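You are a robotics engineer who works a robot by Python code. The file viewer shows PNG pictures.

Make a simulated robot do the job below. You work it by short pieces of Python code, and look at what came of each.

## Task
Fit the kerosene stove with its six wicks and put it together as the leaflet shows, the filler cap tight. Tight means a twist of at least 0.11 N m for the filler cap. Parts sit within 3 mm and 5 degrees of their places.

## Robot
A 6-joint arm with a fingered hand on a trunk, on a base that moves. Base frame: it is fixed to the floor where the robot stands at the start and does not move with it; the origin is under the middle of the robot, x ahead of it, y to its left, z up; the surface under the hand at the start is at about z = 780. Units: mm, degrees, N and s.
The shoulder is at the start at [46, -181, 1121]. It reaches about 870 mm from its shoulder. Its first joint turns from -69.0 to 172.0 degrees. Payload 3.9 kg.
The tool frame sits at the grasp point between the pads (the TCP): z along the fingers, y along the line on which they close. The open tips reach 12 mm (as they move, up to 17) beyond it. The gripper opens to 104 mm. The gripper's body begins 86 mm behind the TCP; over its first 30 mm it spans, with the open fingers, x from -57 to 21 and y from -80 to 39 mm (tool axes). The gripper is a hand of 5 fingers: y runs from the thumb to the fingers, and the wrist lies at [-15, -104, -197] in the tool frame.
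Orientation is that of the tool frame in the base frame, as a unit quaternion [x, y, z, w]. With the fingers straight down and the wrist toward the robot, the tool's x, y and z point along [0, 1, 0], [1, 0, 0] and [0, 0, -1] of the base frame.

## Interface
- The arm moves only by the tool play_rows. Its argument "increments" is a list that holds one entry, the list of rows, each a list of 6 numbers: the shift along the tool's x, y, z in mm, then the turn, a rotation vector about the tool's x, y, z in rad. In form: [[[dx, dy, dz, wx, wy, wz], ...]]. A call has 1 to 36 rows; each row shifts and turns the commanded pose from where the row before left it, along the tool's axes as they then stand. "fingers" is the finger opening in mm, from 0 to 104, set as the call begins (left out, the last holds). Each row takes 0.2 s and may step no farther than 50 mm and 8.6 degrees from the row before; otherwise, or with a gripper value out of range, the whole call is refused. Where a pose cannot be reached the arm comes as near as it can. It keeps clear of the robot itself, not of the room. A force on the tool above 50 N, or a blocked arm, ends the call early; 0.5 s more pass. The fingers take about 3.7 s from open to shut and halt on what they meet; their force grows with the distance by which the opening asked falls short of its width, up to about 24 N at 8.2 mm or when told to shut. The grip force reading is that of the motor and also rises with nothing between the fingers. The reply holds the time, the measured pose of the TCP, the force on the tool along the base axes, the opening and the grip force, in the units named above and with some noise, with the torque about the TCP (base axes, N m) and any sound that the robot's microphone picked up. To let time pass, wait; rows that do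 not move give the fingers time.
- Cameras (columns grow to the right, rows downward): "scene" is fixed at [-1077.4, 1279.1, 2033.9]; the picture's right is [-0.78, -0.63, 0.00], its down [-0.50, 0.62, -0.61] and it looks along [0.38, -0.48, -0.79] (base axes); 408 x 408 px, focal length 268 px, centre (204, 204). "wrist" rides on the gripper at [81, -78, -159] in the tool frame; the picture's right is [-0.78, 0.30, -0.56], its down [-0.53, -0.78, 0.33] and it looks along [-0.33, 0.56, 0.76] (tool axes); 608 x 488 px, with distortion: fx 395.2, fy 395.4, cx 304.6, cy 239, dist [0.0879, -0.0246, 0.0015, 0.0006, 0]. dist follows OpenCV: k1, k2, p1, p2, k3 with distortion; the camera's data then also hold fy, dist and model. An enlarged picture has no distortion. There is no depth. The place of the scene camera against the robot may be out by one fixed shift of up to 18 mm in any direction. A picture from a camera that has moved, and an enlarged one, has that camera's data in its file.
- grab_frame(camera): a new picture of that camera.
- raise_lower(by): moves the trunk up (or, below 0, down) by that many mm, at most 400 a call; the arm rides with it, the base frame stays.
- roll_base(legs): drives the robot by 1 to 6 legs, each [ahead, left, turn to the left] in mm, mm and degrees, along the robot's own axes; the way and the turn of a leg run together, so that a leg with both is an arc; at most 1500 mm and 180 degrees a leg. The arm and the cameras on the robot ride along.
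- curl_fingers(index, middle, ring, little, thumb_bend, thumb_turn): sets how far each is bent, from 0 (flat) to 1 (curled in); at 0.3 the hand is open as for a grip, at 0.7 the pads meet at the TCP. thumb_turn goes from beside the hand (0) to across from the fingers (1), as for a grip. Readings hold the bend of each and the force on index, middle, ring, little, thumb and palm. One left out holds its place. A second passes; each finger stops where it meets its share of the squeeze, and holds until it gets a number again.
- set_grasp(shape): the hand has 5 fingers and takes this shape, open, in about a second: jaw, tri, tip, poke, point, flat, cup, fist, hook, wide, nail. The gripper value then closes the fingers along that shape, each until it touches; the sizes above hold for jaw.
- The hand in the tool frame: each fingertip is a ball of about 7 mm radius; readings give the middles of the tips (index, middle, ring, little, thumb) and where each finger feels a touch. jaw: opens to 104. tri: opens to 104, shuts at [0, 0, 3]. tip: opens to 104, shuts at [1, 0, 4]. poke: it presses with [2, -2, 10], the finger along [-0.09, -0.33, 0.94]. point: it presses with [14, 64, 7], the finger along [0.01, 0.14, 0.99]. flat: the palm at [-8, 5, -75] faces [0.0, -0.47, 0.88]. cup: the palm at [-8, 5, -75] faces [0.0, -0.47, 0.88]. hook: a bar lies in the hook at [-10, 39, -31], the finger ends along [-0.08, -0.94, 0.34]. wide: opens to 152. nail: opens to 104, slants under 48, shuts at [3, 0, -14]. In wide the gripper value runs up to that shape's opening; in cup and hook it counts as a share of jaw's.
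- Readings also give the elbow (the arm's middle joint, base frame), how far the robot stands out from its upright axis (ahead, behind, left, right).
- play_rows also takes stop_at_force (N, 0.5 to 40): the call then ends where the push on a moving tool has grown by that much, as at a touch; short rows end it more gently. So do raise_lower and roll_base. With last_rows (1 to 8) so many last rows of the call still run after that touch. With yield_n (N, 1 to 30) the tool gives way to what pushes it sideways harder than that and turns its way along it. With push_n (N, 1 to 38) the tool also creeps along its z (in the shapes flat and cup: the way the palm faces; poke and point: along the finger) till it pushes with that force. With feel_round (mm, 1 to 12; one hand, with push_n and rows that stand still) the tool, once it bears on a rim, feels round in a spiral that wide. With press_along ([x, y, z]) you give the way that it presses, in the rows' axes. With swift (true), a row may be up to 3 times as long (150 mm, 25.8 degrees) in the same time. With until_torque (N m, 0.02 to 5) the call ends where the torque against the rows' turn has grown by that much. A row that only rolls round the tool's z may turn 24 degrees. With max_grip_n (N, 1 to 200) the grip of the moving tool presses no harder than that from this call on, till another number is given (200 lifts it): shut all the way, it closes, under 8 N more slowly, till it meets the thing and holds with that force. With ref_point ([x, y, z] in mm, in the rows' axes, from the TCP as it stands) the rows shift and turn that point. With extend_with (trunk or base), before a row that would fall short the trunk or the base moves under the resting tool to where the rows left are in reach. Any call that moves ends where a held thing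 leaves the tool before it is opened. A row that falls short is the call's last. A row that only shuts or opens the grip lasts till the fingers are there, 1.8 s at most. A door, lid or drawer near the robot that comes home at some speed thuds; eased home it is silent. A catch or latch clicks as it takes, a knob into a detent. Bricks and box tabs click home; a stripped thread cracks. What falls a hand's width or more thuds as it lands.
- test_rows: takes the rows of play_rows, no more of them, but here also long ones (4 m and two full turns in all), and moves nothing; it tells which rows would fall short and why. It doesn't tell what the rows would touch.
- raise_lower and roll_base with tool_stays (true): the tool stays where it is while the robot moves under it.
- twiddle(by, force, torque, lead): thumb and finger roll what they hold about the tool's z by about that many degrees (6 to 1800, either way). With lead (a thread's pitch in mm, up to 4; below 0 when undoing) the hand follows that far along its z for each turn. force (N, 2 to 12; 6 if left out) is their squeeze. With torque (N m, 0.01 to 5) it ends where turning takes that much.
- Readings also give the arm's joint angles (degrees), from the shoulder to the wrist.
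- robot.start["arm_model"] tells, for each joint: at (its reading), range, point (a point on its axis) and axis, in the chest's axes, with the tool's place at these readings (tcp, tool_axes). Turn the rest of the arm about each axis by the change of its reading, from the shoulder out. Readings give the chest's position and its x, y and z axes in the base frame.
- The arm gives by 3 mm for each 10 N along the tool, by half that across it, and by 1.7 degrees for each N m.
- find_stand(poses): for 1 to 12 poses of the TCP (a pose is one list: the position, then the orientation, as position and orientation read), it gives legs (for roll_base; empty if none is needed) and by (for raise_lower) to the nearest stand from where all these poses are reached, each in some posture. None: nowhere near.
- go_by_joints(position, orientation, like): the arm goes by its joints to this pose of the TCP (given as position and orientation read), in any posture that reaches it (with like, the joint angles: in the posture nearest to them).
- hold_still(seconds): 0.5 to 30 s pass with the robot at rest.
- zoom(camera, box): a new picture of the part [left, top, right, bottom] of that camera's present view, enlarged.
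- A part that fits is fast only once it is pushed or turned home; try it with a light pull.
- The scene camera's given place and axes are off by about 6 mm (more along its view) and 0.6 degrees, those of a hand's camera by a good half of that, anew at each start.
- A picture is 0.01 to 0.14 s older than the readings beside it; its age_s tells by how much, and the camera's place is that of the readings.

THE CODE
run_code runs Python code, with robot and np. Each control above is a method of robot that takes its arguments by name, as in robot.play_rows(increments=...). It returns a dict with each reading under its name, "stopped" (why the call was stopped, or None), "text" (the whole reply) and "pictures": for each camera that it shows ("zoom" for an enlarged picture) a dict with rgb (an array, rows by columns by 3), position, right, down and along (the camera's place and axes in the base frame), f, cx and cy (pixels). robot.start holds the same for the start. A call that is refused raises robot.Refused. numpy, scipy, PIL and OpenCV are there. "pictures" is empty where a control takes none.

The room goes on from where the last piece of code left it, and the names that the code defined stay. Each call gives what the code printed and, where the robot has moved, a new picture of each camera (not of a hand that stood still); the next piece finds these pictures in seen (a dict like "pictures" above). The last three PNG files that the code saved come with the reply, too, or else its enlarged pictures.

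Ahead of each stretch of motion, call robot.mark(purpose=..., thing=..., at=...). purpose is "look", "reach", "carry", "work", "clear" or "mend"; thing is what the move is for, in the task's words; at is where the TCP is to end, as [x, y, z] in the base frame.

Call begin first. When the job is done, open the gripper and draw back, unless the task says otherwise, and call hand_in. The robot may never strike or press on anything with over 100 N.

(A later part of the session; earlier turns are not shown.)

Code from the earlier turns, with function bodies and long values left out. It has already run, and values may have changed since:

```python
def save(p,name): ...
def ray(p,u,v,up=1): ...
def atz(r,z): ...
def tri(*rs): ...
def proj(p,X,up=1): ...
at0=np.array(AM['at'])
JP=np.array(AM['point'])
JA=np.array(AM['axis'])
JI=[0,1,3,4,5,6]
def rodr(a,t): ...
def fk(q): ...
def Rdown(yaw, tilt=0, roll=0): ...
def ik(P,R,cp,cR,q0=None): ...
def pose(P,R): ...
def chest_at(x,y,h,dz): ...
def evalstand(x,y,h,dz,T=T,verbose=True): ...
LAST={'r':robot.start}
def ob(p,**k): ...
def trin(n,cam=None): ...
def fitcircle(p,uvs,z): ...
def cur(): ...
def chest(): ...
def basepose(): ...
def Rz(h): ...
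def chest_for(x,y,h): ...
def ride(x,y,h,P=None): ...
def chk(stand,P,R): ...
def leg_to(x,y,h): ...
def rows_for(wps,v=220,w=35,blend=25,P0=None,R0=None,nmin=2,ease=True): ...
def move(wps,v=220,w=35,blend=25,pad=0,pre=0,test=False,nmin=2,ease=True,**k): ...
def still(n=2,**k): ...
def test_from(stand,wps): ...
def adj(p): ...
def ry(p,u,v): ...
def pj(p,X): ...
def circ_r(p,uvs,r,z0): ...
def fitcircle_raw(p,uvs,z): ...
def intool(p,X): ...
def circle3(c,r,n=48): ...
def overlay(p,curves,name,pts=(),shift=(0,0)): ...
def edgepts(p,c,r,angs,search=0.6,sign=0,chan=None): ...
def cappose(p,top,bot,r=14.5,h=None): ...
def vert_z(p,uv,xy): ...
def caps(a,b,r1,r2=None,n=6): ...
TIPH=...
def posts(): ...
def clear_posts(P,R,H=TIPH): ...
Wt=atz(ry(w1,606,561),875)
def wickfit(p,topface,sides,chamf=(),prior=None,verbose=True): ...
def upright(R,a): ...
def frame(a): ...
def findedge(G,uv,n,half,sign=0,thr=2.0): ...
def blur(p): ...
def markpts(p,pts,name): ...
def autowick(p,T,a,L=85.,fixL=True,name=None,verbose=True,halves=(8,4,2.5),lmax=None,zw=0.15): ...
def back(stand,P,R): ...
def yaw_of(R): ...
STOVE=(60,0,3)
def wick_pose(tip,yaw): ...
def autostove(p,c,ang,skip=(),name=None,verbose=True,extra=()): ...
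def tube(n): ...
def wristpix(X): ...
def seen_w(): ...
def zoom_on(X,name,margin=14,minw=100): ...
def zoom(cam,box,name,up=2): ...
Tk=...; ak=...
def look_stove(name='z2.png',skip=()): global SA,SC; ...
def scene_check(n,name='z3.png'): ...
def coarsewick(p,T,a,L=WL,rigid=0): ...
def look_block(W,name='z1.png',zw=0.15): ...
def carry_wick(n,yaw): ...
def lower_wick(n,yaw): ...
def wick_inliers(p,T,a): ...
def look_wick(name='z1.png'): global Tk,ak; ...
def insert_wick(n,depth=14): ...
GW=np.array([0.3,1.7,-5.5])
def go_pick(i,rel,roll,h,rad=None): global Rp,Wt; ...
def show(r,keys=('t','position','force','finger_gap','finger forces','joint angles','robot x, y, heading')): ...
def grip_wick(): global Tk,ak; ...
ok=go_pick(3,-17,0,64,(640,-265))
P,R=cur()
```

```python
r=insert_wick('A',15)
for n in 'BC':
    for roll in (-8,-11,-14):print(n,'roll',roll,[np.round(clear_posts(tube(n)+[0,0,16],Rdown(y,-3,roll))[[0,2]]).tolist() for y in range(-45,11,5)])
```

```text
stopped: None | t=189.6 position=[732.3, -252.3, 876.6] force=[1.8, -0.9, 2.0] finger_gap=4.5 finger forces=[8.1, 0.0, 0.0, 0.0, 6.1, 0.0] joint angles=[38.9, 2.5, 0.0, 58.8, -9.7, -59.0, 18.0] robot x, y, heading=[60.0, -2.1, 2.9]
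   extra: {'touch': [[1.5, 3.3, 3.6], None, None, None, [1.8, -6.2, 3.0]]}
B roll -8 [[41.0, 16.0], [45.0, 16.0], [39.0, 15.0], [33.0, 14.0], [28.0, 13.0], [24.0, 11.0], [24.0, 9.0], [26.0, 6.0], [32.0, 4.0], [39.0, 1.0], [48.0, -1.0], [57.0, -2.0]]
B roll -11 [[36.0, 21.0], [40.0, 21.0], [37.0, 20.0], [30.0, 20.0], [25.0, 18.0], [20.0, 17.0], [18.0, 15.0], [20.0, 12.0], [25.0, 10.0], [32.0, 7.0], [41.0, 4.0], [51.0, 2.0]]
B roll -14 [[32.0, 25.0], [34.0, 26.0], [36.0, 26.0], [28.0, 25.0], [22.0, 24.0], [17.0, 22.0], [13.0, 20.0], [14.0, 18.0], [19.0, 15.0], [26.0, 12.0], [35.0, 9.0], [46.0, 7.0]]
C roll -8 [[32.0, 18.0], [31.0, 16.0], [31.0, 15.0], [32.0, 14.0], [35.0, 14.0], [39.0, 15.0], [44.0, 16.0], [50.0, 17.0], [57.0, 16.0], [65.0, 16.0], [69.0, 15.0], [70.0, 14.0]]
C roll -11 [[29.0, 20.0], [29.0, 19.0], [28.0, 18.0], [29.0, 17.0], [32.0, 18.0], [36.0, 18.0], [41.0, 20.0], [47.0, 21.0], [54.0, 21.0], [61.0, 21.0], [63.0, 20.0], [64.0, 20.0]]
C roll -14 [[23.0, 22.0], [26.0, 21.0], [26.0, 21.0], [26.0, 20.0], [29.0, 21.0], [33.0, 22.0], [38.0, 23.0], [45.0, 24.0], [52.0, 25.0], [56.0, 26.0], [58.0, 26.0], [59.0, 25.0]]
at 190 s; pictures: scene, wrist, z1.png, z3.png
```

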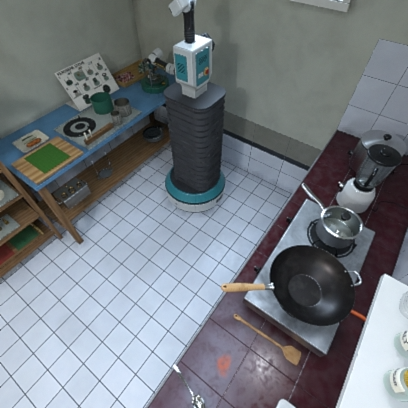

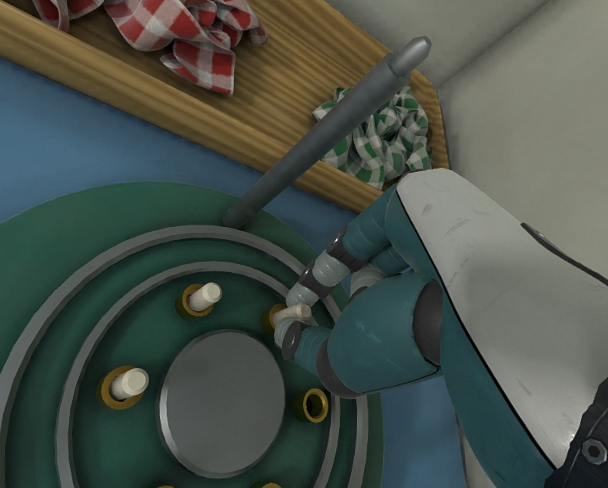

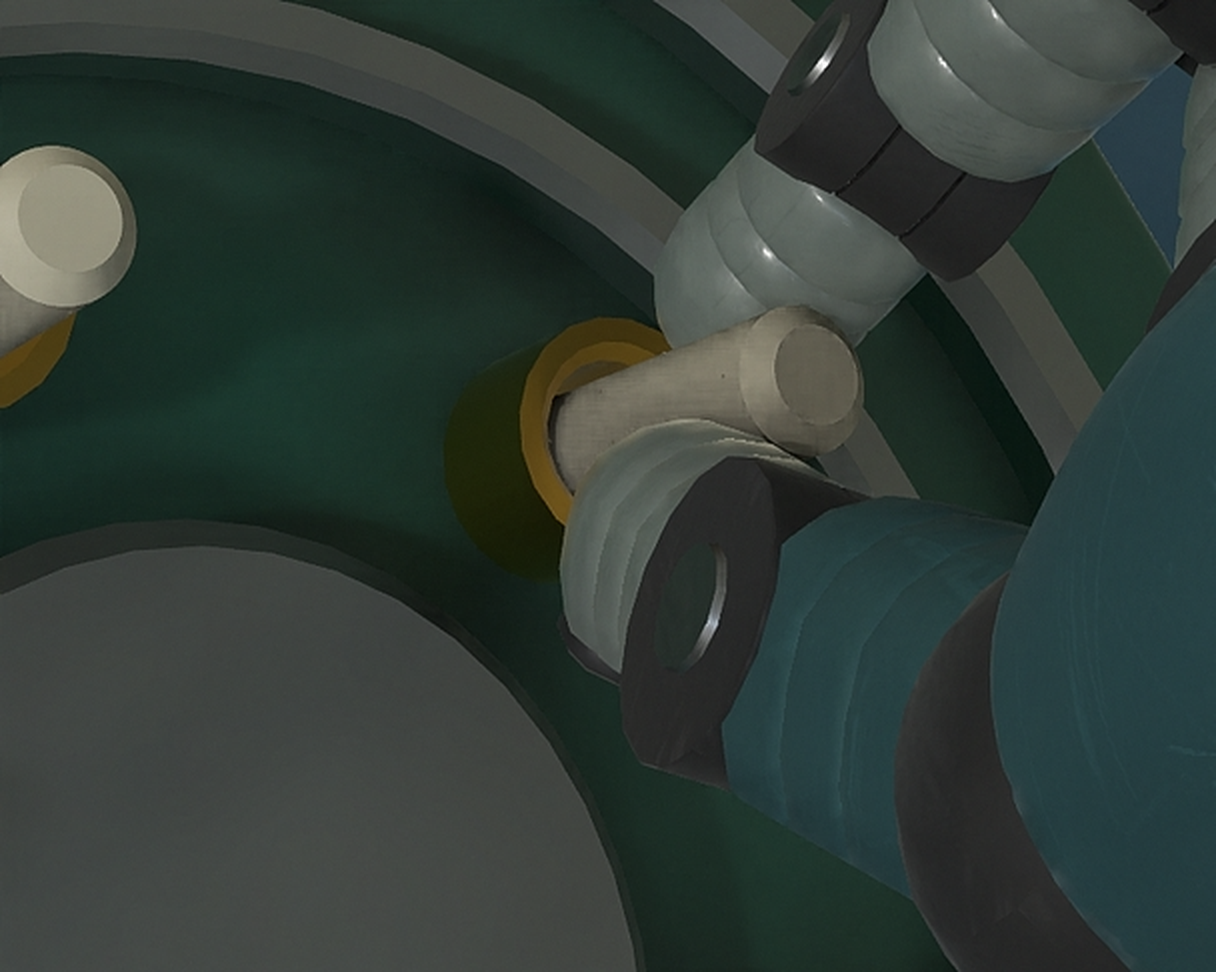

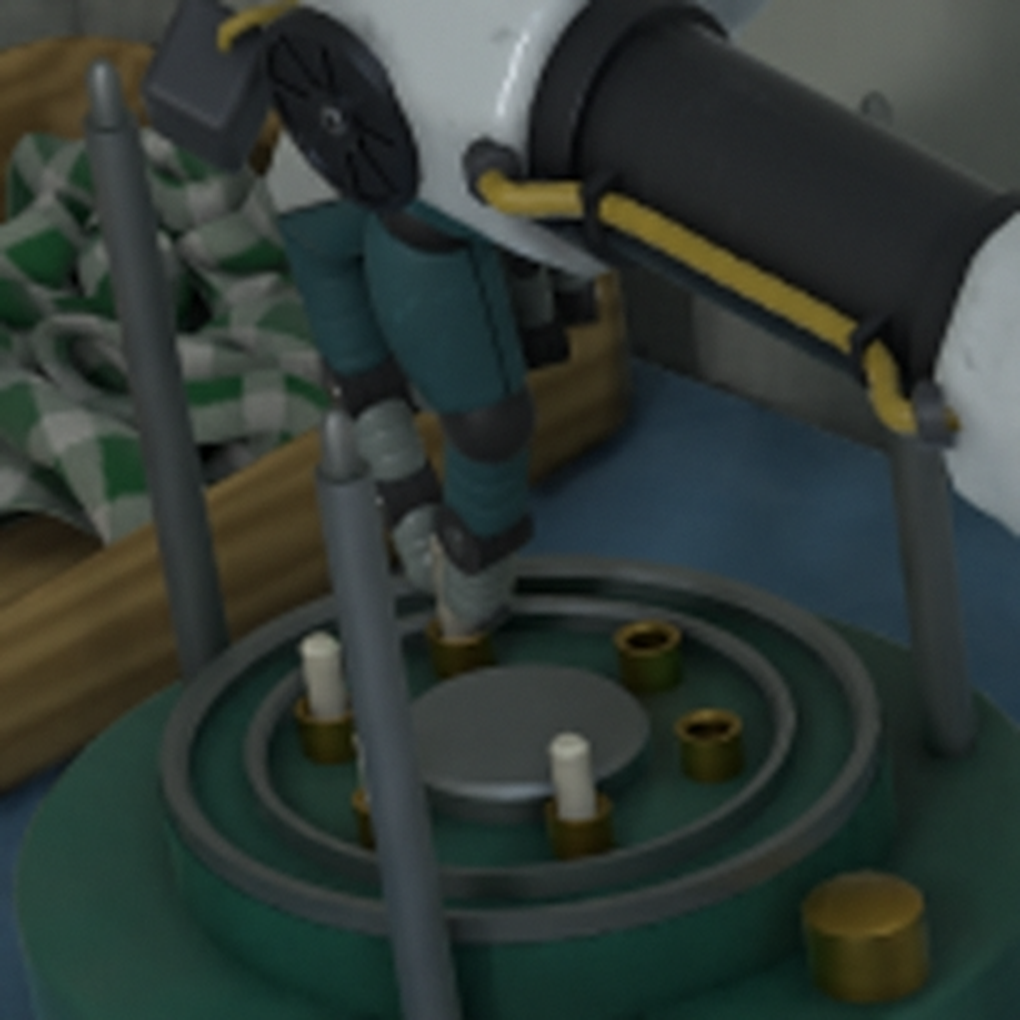

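```python
def arm_geo(q,cp,cR):
    R=np.eye(3);t=np.zeros(3);out=[]
    for k,i in enumerate(JI):
        out.append((cR@(R@JP[i]+t)+cp,cR@R@JA[i]))
        Ri=rodr(JA[i],np.radians(q[k]-at0[i])); ti=JP[i]-Ri@JP[i];t=R@ti+t;R=R@Ri
    return out
ps=zoom('scene',[140,58,168,86],'z3.png',2.5)
q=np.array(LAST['r']['joint angles'])[JI];G=arm_geo(q,*chest())
for s_ in (60,80,100,120):print(s_,pj(ps,G[4][0]-G[4][1]*s_),G[4][0]-G[4][1]*s_)
print('fore axis to wrist',tri((G[3][0],G[3][1]),(G[4][0],G[4][1]))[0]-G[4][0])
def arm_spheres(P,R,stand):
    cp,cR=chest_for(*stand);q,e,_=ik(P,R,cp,cR);G=arm_geo(q,cp,cR);w,ax=G[4];f=tri((G[3][0],G[3][1]),(w,ax))[0]
    return np.array(caps(w+ax*10,w-ax*80,42,34)+caps(f,G[3][0],34,40,10)+caps(G[3][0],G[2][0],45,60)),q
def clear_arm(P,R,stand=STOVE):
    H,q=arm_spheres(P,R,stand);return clear_posts(np.zeros(3),np.eye(3),H),q
print(clear_arm(*cur()))
for y,ro in [(-25,-12),(-32,-12),(-40,-10),(-32,-9),(-20,-12)]:print('B',y,ro,clear_arm(tube('B')+[0,0,16],Rdown(y,-3,ro)),clear_posts(tube('B')+[0,0,16],Rdown(y,-3,ro)))
print('C',clear_arm(tube('C')+[0,0,16],Rdown(0,-3,-11)))
ps=zoom('scene',[138,45,178,85],'z3.png',2.5)
overlay(ps,[],'z3.png',[(h[:3],h[3]) for h in arm_spheres(*cur(),tuple(basepose()))[0]])
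P,R=cur();overlay(ps,[],'z2.png',[(P+R@h[:3],h[3]) for h in TIPH[::2]])
```

```text
60 [[463.7  13.5]] [ 615.8 -179.5 1059.7]
80 [[401.3  65.5]] [ 615.8 -159.9 1055.7]
100 [[338.6 117.8]] [ 615.8 -140.3 1051.7]
120 [[275.5 170.4]] [ 615.7 -120.7 1047.7]
fore axis to wrist [ -0.1  60.5 -12.4]
(array([ 36.4, 148.4,  72.2]), array([ 39.6,   2.9,  57.2,  -9.3, -58.2,  17.9]))
B -25 -12 (array([ 21.2, 166.7, 101.9]), array([ 35.3,  -0.1,  61.2, -29.3, -65.6,  28.6])) [23.6 57.  20. ]
B -32 -12 (array([ 15.1, 159.8, 108.2]), array([ 37.3,  -1. ,  57.1, -33.8, -67.6,  36.8])) [32.4 57.4 21.7]
B -40 -10 (array([ 12.1, 154.1, 111.9]), array([ 39. ,  -1.4,  53.7, -36.3, -70. ,  45.9])) [41.3 61.6 19.1]
B -32 -9 (array([ 18.8, 163.7, 103.4]), array([ 36.1,  -0.3,  59.7, -30.8, -67.3,  36.7])) [34.3 61.2 16.6]
B -20 -12 (array([ 26.7, 171.3,  97.4]), array([ 34. ,   0.6,  63.9, -25.5, -64.4,  22.7])) [18.8 57.3 18.4]
C (array([ 81.8, 223.8, 112.5]), array([ 23.4,   2.6,  83.9,  -8.6, -66.9,  -0.7]))
at 190 s; pictures: z3.png, z2.png
```

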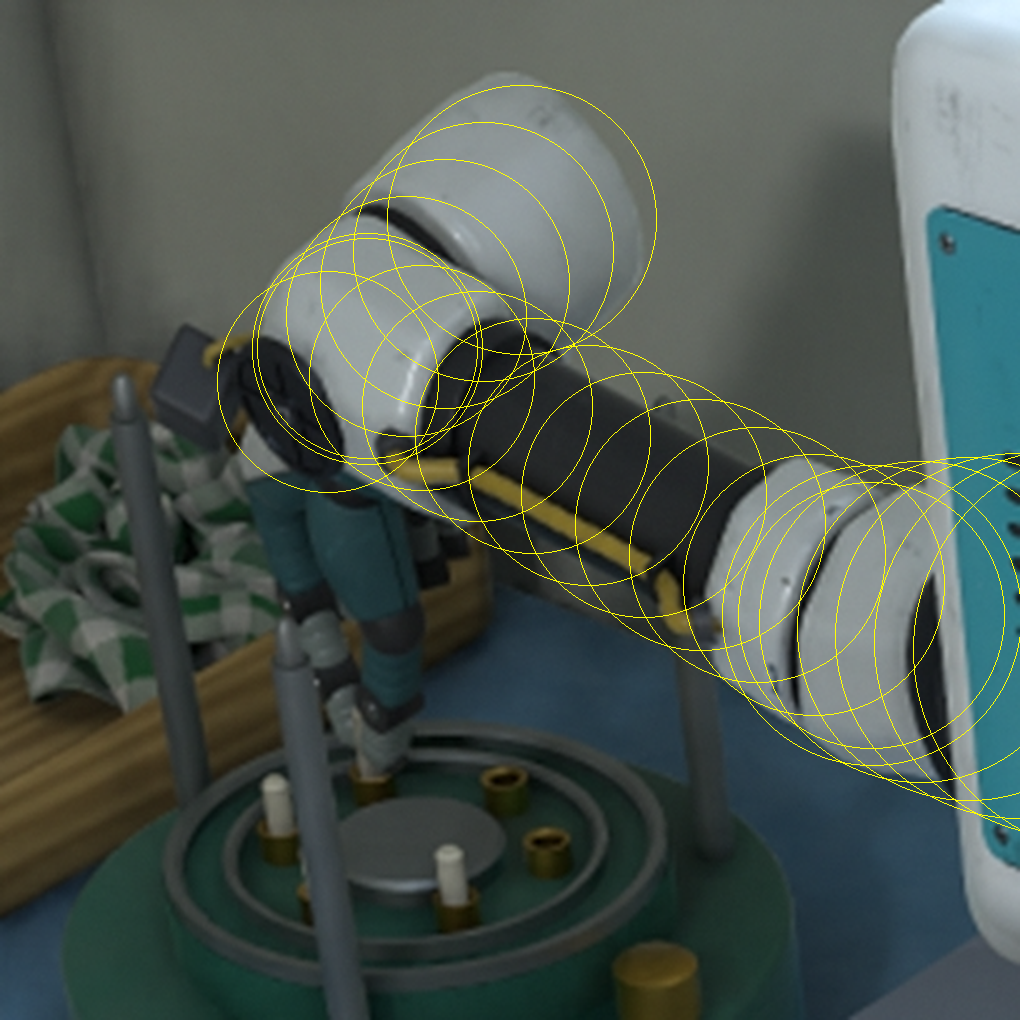

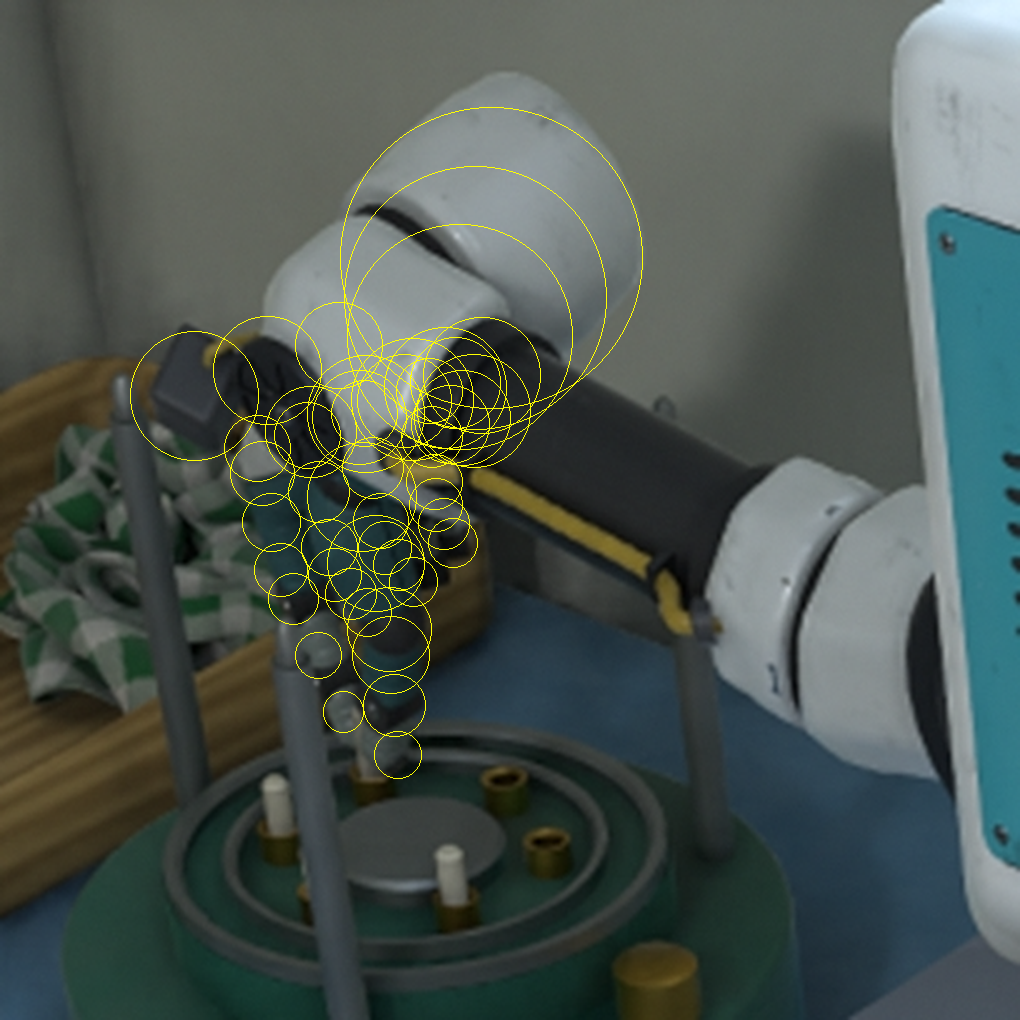

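```python
GW=np.array([0.0,1.2,-5.5])
ok=go_pick(4,-26,-11,70,(625,-300));print(ok)
P,R=cur()
if ok and np.linalg.norm(R.T@(Wt-P)-GW)<4:
    GW=np.array([-1.0,1.2,-5.5])
    if grip_wick():HB=[185,262,335,382];print(carry_wick('B',-23))
```

```text
stopped: None | t=192.7 position=[697.1, -268.0, 1013.3] force=[-0.2, 0.2, 0.3] finger_gap=20.8 finger forces=[0.0, 0.0, 0.0, 0.0, 0.0, 0.0] joint angles=[42.1, -1.3, 0.0, 77.0, -26.0, -83.6, 17.2] robot x, y, heading=[60.0, -2.1, 2.9]
stand [16.4 92.2 70. ]
stopped: None | t=196.2 position=[508.3, 578.4, 1014.0] force=[-0.5, 0.6, 0.3] finger_gap=20.8 finger forces=[0.0, 0.0, 0.0, 0.0, 0.0, 0.0] joint angles=[42.0, -1.3, 0.0, 77.1, -26.0, -83.8, 17.1] robot x, y, heading=[18.1, 90.1, 70.5]
top [ 23.2  -9.6 133.1] tilt [11.1 -3.8] L 90.0 tip [ 40.3 -15.4 221.3] worldtilt [0.1 0.4] med 0.015 50
wick top [509.7 577.  878.6] moved [0.5 1.4 0.1]
stopped: None | t=198.1 position=[509.5, 575.1, 872.5] force=[-0.2, -0.3, -0.8] finger_gap=20.8 finger forces=[0.1, 0.0, 0.1, 0.0, 0.1, 0.0] joint angles=[33.6, -0.7, 0.0, 63.3, -28.4, -63.8, 27.3] robot x, y, heading=[18.1, 90.0, 70.5]
top [ 0.6  1.7 -5.4] tilt [11.  -3.6] L 90.0 tip [17.7 -3.9 82.8] worldtilt [0.1 0.2] med 0.02 51
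wick top [509.2 577.2 877.8] moved [-0.5  0.2 -0.8]
offset [0.6 0.5 0.1]
True
stopped: None | t=200.2 position=[509.0, 576.5, 872.3] force=[0.6, 0.0, 0.2] finger_gap=6.1 finger forces=[6.0, 0.1, 0.0, 0.1, 5.9, 0.1] joint angles=[34.1, -0.9, 0.0, 62.5, -28.9, -63.9, 27.3] robot x, y, heading=[18.1, 90.0, 70.5]
   extra: {'mean force': [0.24, 0.06, 0.35], 'touch': [[1.6, 4.8, 2.9], None, None, None, [1.1, -3.2, 3.3]]}
stopped: None | t=203.3 position=[516.1, 568.9, 1090.0] force=[-0.4, 0.7, -0.7] finger_gap=6.2 finger forces=[6.0, 0.0, 0.1, 0.0, 6.0, 0.1] joint angles=[48.5, 0.2, 0.0, 81.4, -24.5, -93.5, 12.8] robot x, y, heading=[18.1, 90.0, 70.5]
   extra: {'touch': [[0.6, 4.6, 3.0], None, None, None, [1.2, -3.0, 3.3]]}
stopped: None | t=206.5 position=[693.8, -270.6, 1091.0] force=[0.0, 0.2, -1.0] finger_gap=6.2 finger forces=[6.0, 0.0, 0.0, 0.1, 6.1, 0.0] joint angles=[48.6, 0.1, 0.0, 81.3, -24.5, -93.4, 12.8] robot x, y, heading=[58.5, 1.7, 3.7]
   extra: {'touch': [[1.5, 5.5, 2.3], None, None, None, [1.2, -4.0, 2.9]]}
top [-0.1  1.7 -4.6] tilt [11.6 -4.2] L 90.0 tip [17.7 -4.7 83.4] worldtilt [0.2 0.8] med 0.011 94
inliers 83
stove [ 692.2 -232.4  862.7] ang 3.07 r 7.71 med 0.022 {'F': 23, 'A': 23, 'B': 30, 'C': 30, 'D': 25, 'E': 1}
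post clearance [88.4 69.7 35. ] [19.5 60.4 17. ]
stopped: None | t=208.5 position=[693.6, -276.5, 956.6] force=[0.3, 0.3, 0.0] finger_gap=6.2 finger forces=[6.0, 0.0, 0.0, 0.0, 6.0, 0.0] joint angles=[36.7, 0.7, 0.0, 74.5, -25.7, -76.7, 20.6] robot x, y, heading=[58.6, 1.8, 3.8]
   extra: {'touch': [[1.8, 4.9, 2.9], None, None, None, [1.0, -3.9, 2.9]]}
top [ 0.1  1.6 -4.9] tilt [11.5 -4.2] L 90.0 tip [17.8 -4.8 83.1] worldtilt [-0.1 -0.1] med 0.01 99
inliers 90
stove [ 692.1 -231.1  860.9] ang 3.0 r 7.7 med 0.026 {'F': 23, 'A': 23, 'B': 24, 'C': 30, 'D': 23, 'E': 23}
tip-tube [ 0.5  0.5 10.7]
True
at 208 s; pictures: scene, wrist, z1.png, z2.png, z3.png
```

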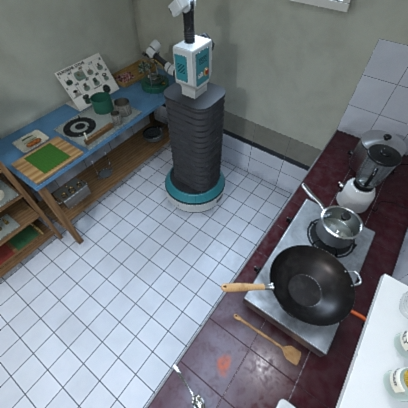

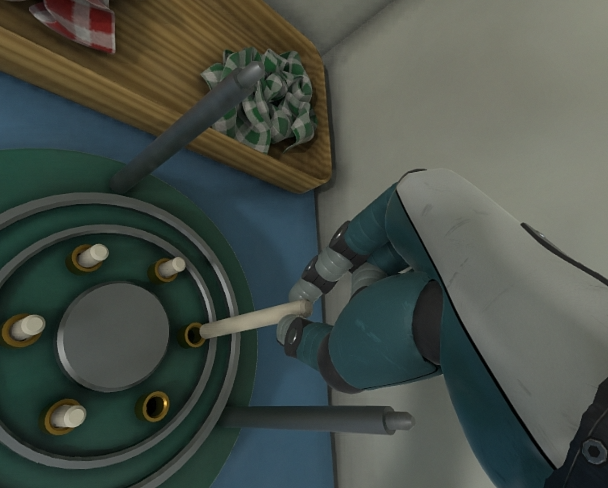

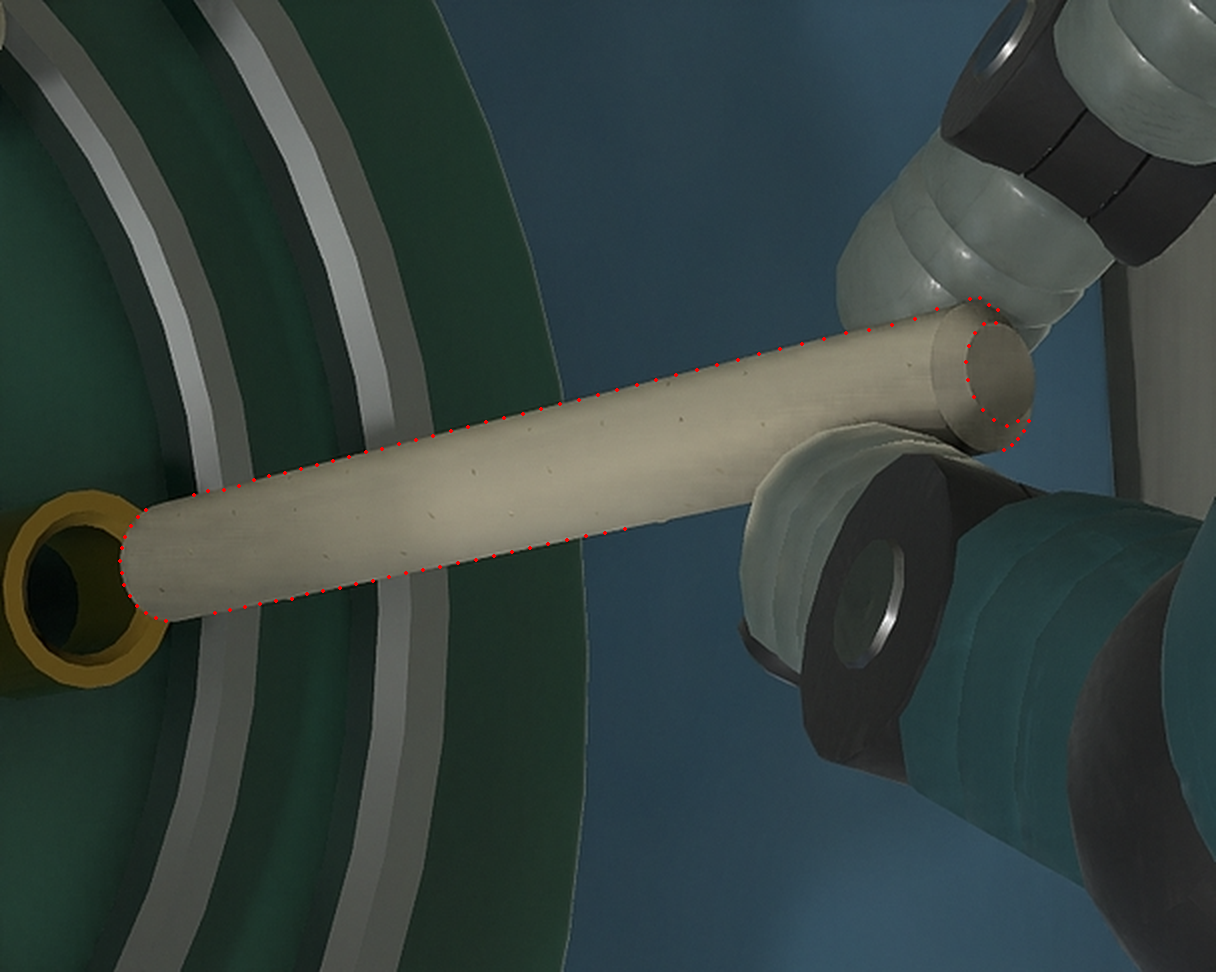

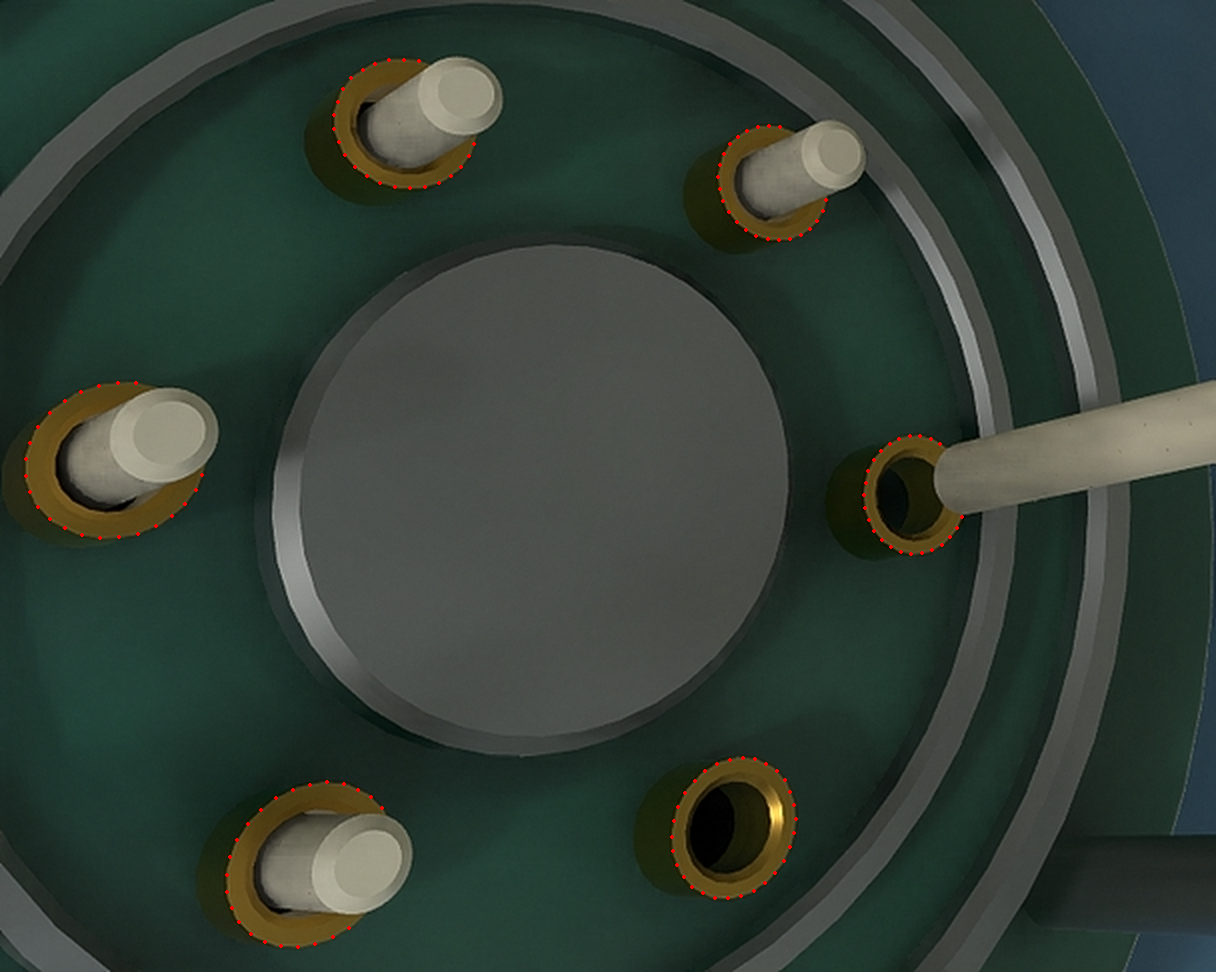

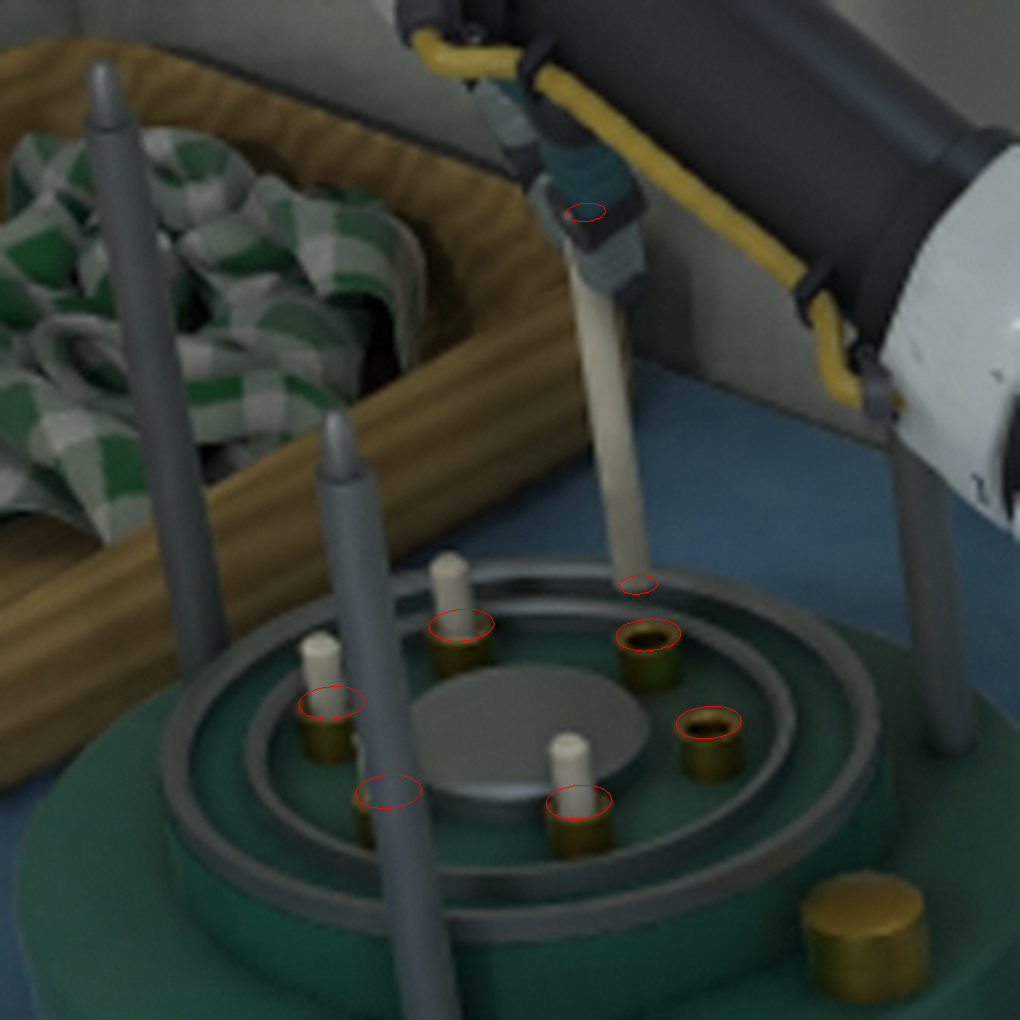

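```python
r=insert_wick('B',16)
```

```text
stopped: None | t=213.9 position=[690.8, -280.3, 878.1] force=[-0.1, 0.6, 0.1] finger_gap=6.2 finger forces=[5.9, 0.0, 0.0, 0.0, 6.1, 0.0] joint angles=[32.7, 1.3, 0.0, 65.9, -26.5, -64.8, 26.2] robot x, y, heading=[58.6, 1.8, 3.8]
   extra: {'touch': [[0.9, 5.3, 2.9], None, None, None, [1.0, -3.5, 3.0]]}
at 214 s; pictures: scene, wrist, z1.png, z3.png
```

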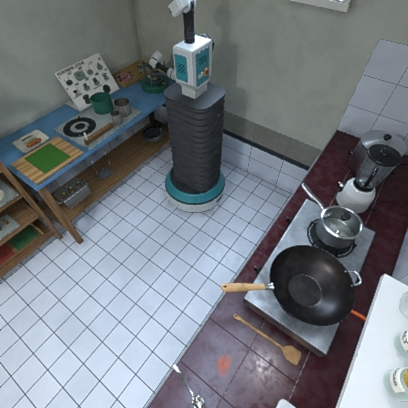

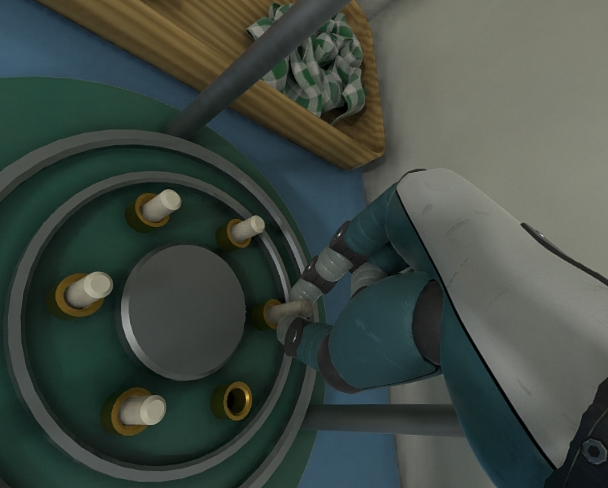

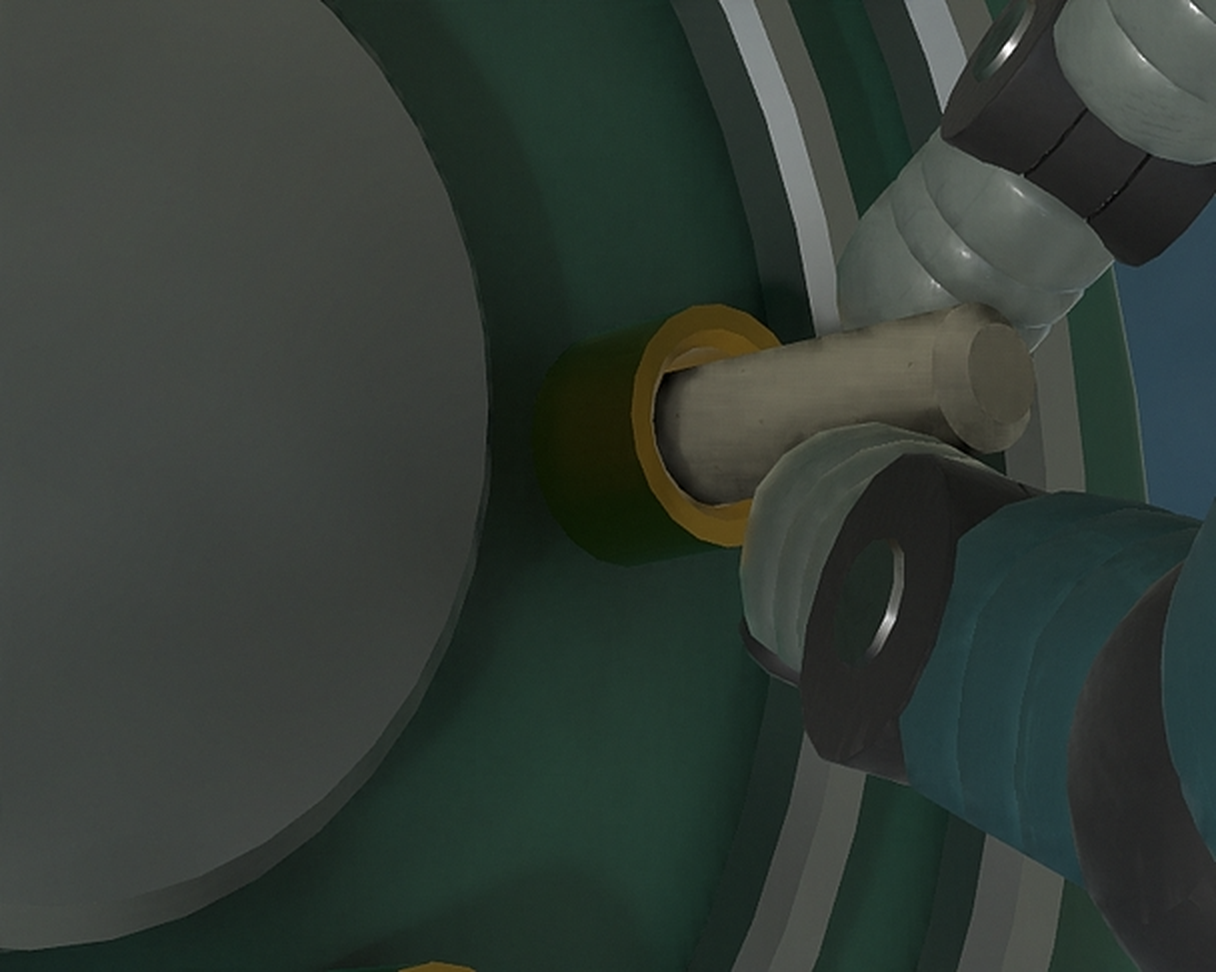

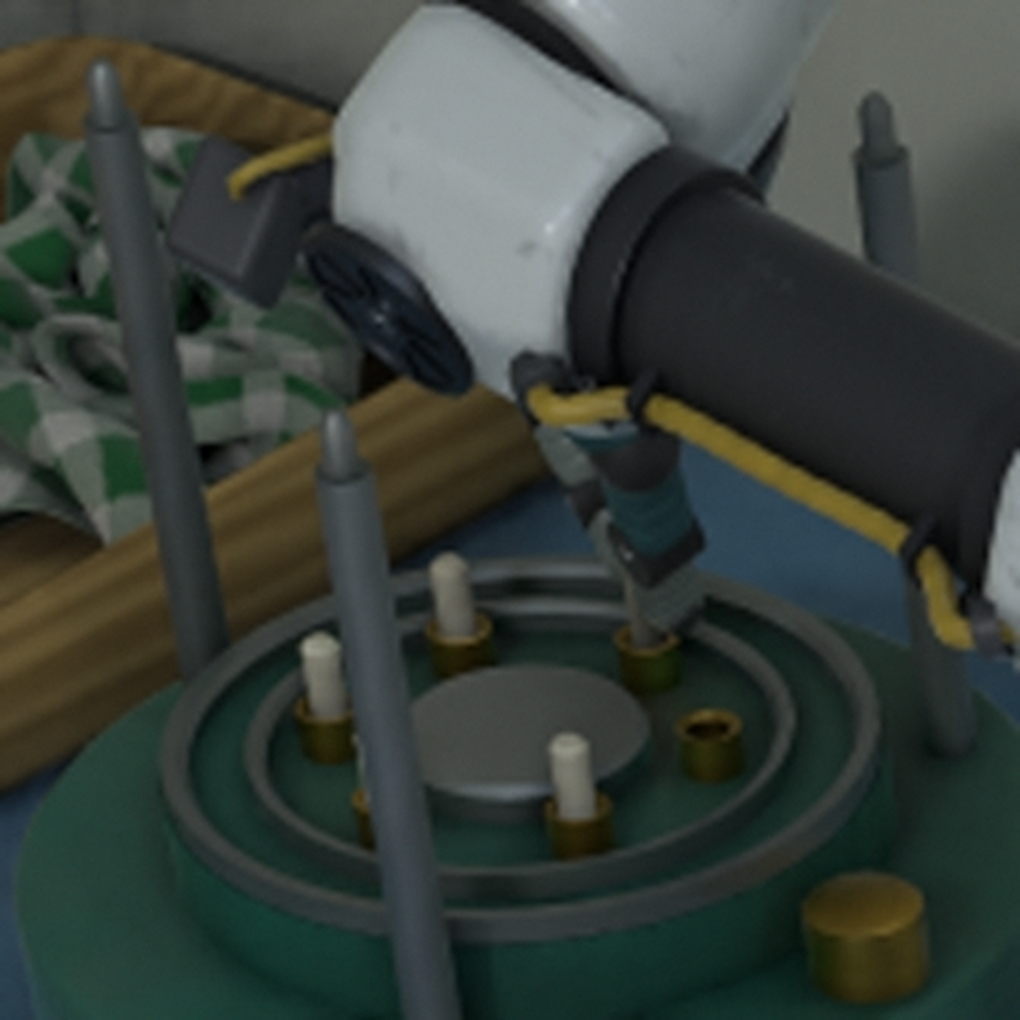

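```python
GW=np.array([-0.4,1.5,-5.5])
ok=go_pick(5,-8,-11,72,(610,-290));print(ok)
P,R=cur()
if ok and np.linalg.norm(R.T@(Wt-P)-GW)<4:
    if grip_wick():print(carry_wick('C',-5))
```

```text
stopped: None | t=217.2 position=[688.1, -245.2, 1014.9] force=[1.3, -0.6, 0.2] finger_gap=21.9 finger forces=[0.0, 0.1, 0.0, 0.0, 0.0, 0.0] joint angles=[37.9, 0.8, 0.0, 87.1, -13.1, -84.1, 0.0] robot x, y, heading=[58.6, 1.8, 3.8]
stand [ 43.2 124.9  72. ]
stopped: None | t=220.6 position=[527.8, 599.4, 1014.3] force=[0.5, 0.0, 0.4] finger_gap=21.9 finger forces=[0.0, 0.0, 0.0, 0.1, 0.1, 0.0] joint angles=[37.8, 0.9, 0.0, 87.2, -13.0, -84.2, 0.1] robot x, y, heading=[46.3, 127.1, 69.8]
top [ 54.3  -2.3 127.8] tilt [11.4 -3.6] L 90.0 tip [ 71.8  -7.9 215.9] worldtilt [0.  0.3] med 0.014 51
wick top [505.4 618.5 878.6] moved [-0.9  0.9  0.1]
stopped: None | t=223.2 position=[506.2, 618.4, 873.5] force=[0.2, -0.2, -0.1] finger_gap=21.9 finger forces=[0.0, 0.0, 0.0, 0.0, 0.0, 0.0] joint angles=[30.7, -2.4, 0.0, 70.6, -18.5, -61.4, 7.4] robot x, y, heading=[46.4, 127.1, 69.7]
top [ 1.   0.5 -4.4] tilt [11.7 -3.9] L 90.0 tip [19.  -5.4 83.5] worldtilt [-0.3  0.2] med 0.026 51
wick top [504.6 619.5 877.7] moved [-0.8  1.  -0.9]
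offset [ 1.4 -1.   1.1]
True
stopped: None | t=225.1 position=[505.1, 618.6, 873.0] force=[0.4, -0.3, 1.2] finger_gap=4.4 finger forces=[6.0, 0.0, 0.0, 0.0, 6.1, 0.0] joint angles=[30.6, -2.7, 0.0, 70.5, -18.8, -61.3, 7.5] robot x, y, heading=[46.4, 127.1, 69.7]
   extra: {'mean force': [0.52, 0.18, 0.01], 'touch': [[1.0, 3.3, 3.4], None, None, None, [0.8, -5.8, 2.7]]}
stopped: None | t=227.7 position=[515.4, 569.5, 1088.7] force=[-1.1, 0.0, 0.1] finger_gap=4.5 finger forces=[6.1, 0.0, 0.1, 0.1, 6.1, 0.0] joint angles=[41.2, 0.7, 0.0, 98.2, -13.4, -98.1, -2.8] robot x, y, heading=[46.4, 127.1, 69.7]
   extra: {'touch': [[1.7, 3.5, 3.4], None, None, None, [1.1, -6.4, 3.4]]}
stopped: None | t=231.0 position=[660.4, -238.2, 1088.5] force=[0.2, -0.5, -1.2] finger_gap=4.5 finger forces=[6.0, 0.0, 0.0, 0.1, 6.0, 0.0] joint angles=[41.2, 0.6, 0.0, 98.2, -13.5, -98.2, -2.9] robot x, y, heading=[64.7, -2.6, 4.4]
   extra: {'touch': [[1.1, 2.6, 4.4], None, None, None, [0.5, -6.6, 2.6]]}
top [-0.8  0.1 -4.4] tilt [11.8 -5. ] L 90.0 tip [17.2 -7.6 83.5] worldtilt [-1.   0.5] med 0.013 99
inliers 97
stove [ 692.2 -229.6  861.8] ang 3.28 r 7.71 med 0.022 {'F': 23, 'A': 23, 'B': 23, 'C': 30, 'D': 23, 'E': 23}
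post clearance [76.7 93.1 35.7] [55.2 91.8 22.2]
stopped: None | t=232.9 position=[654.9, -255.3, 957.5] force=[-0.1, -1.0, 0.3] finger_gap=6.0 finger forces=[5.8, 0.0, 0.0, 0.0, 5.9, 0.0] joint angles=[26.5, 2.7, 0.0, 93.4, -13.3, -78.8, 3.2] robot x, y, heading=[64.7, -2.6, 4.4]
   extra: {'touch': [[1.2, 3.2, 4.3], None, None, None, [1.6, -5.9, 2.6]]}
top [-0.1 -0.1 -4.8] tilt [12.1 -5.7] L 90.0 tip [18.3 -8.9 82.8] worldtilt [-0.8  0.2] med 0.01 98
inliers 93
stove [ 689.9 -230.4  861.1] ang 3.2 r 7.71 med 0.023 {'F': 23, 'A': 23, 'B': 23, 'C': 24, 'D': 23, 'E': 23}
tip-tube [ 1.5  1.3 11.2]
True
at 233 s; pictures: scene, wrist, z1.png, z2.png, z3.png
```

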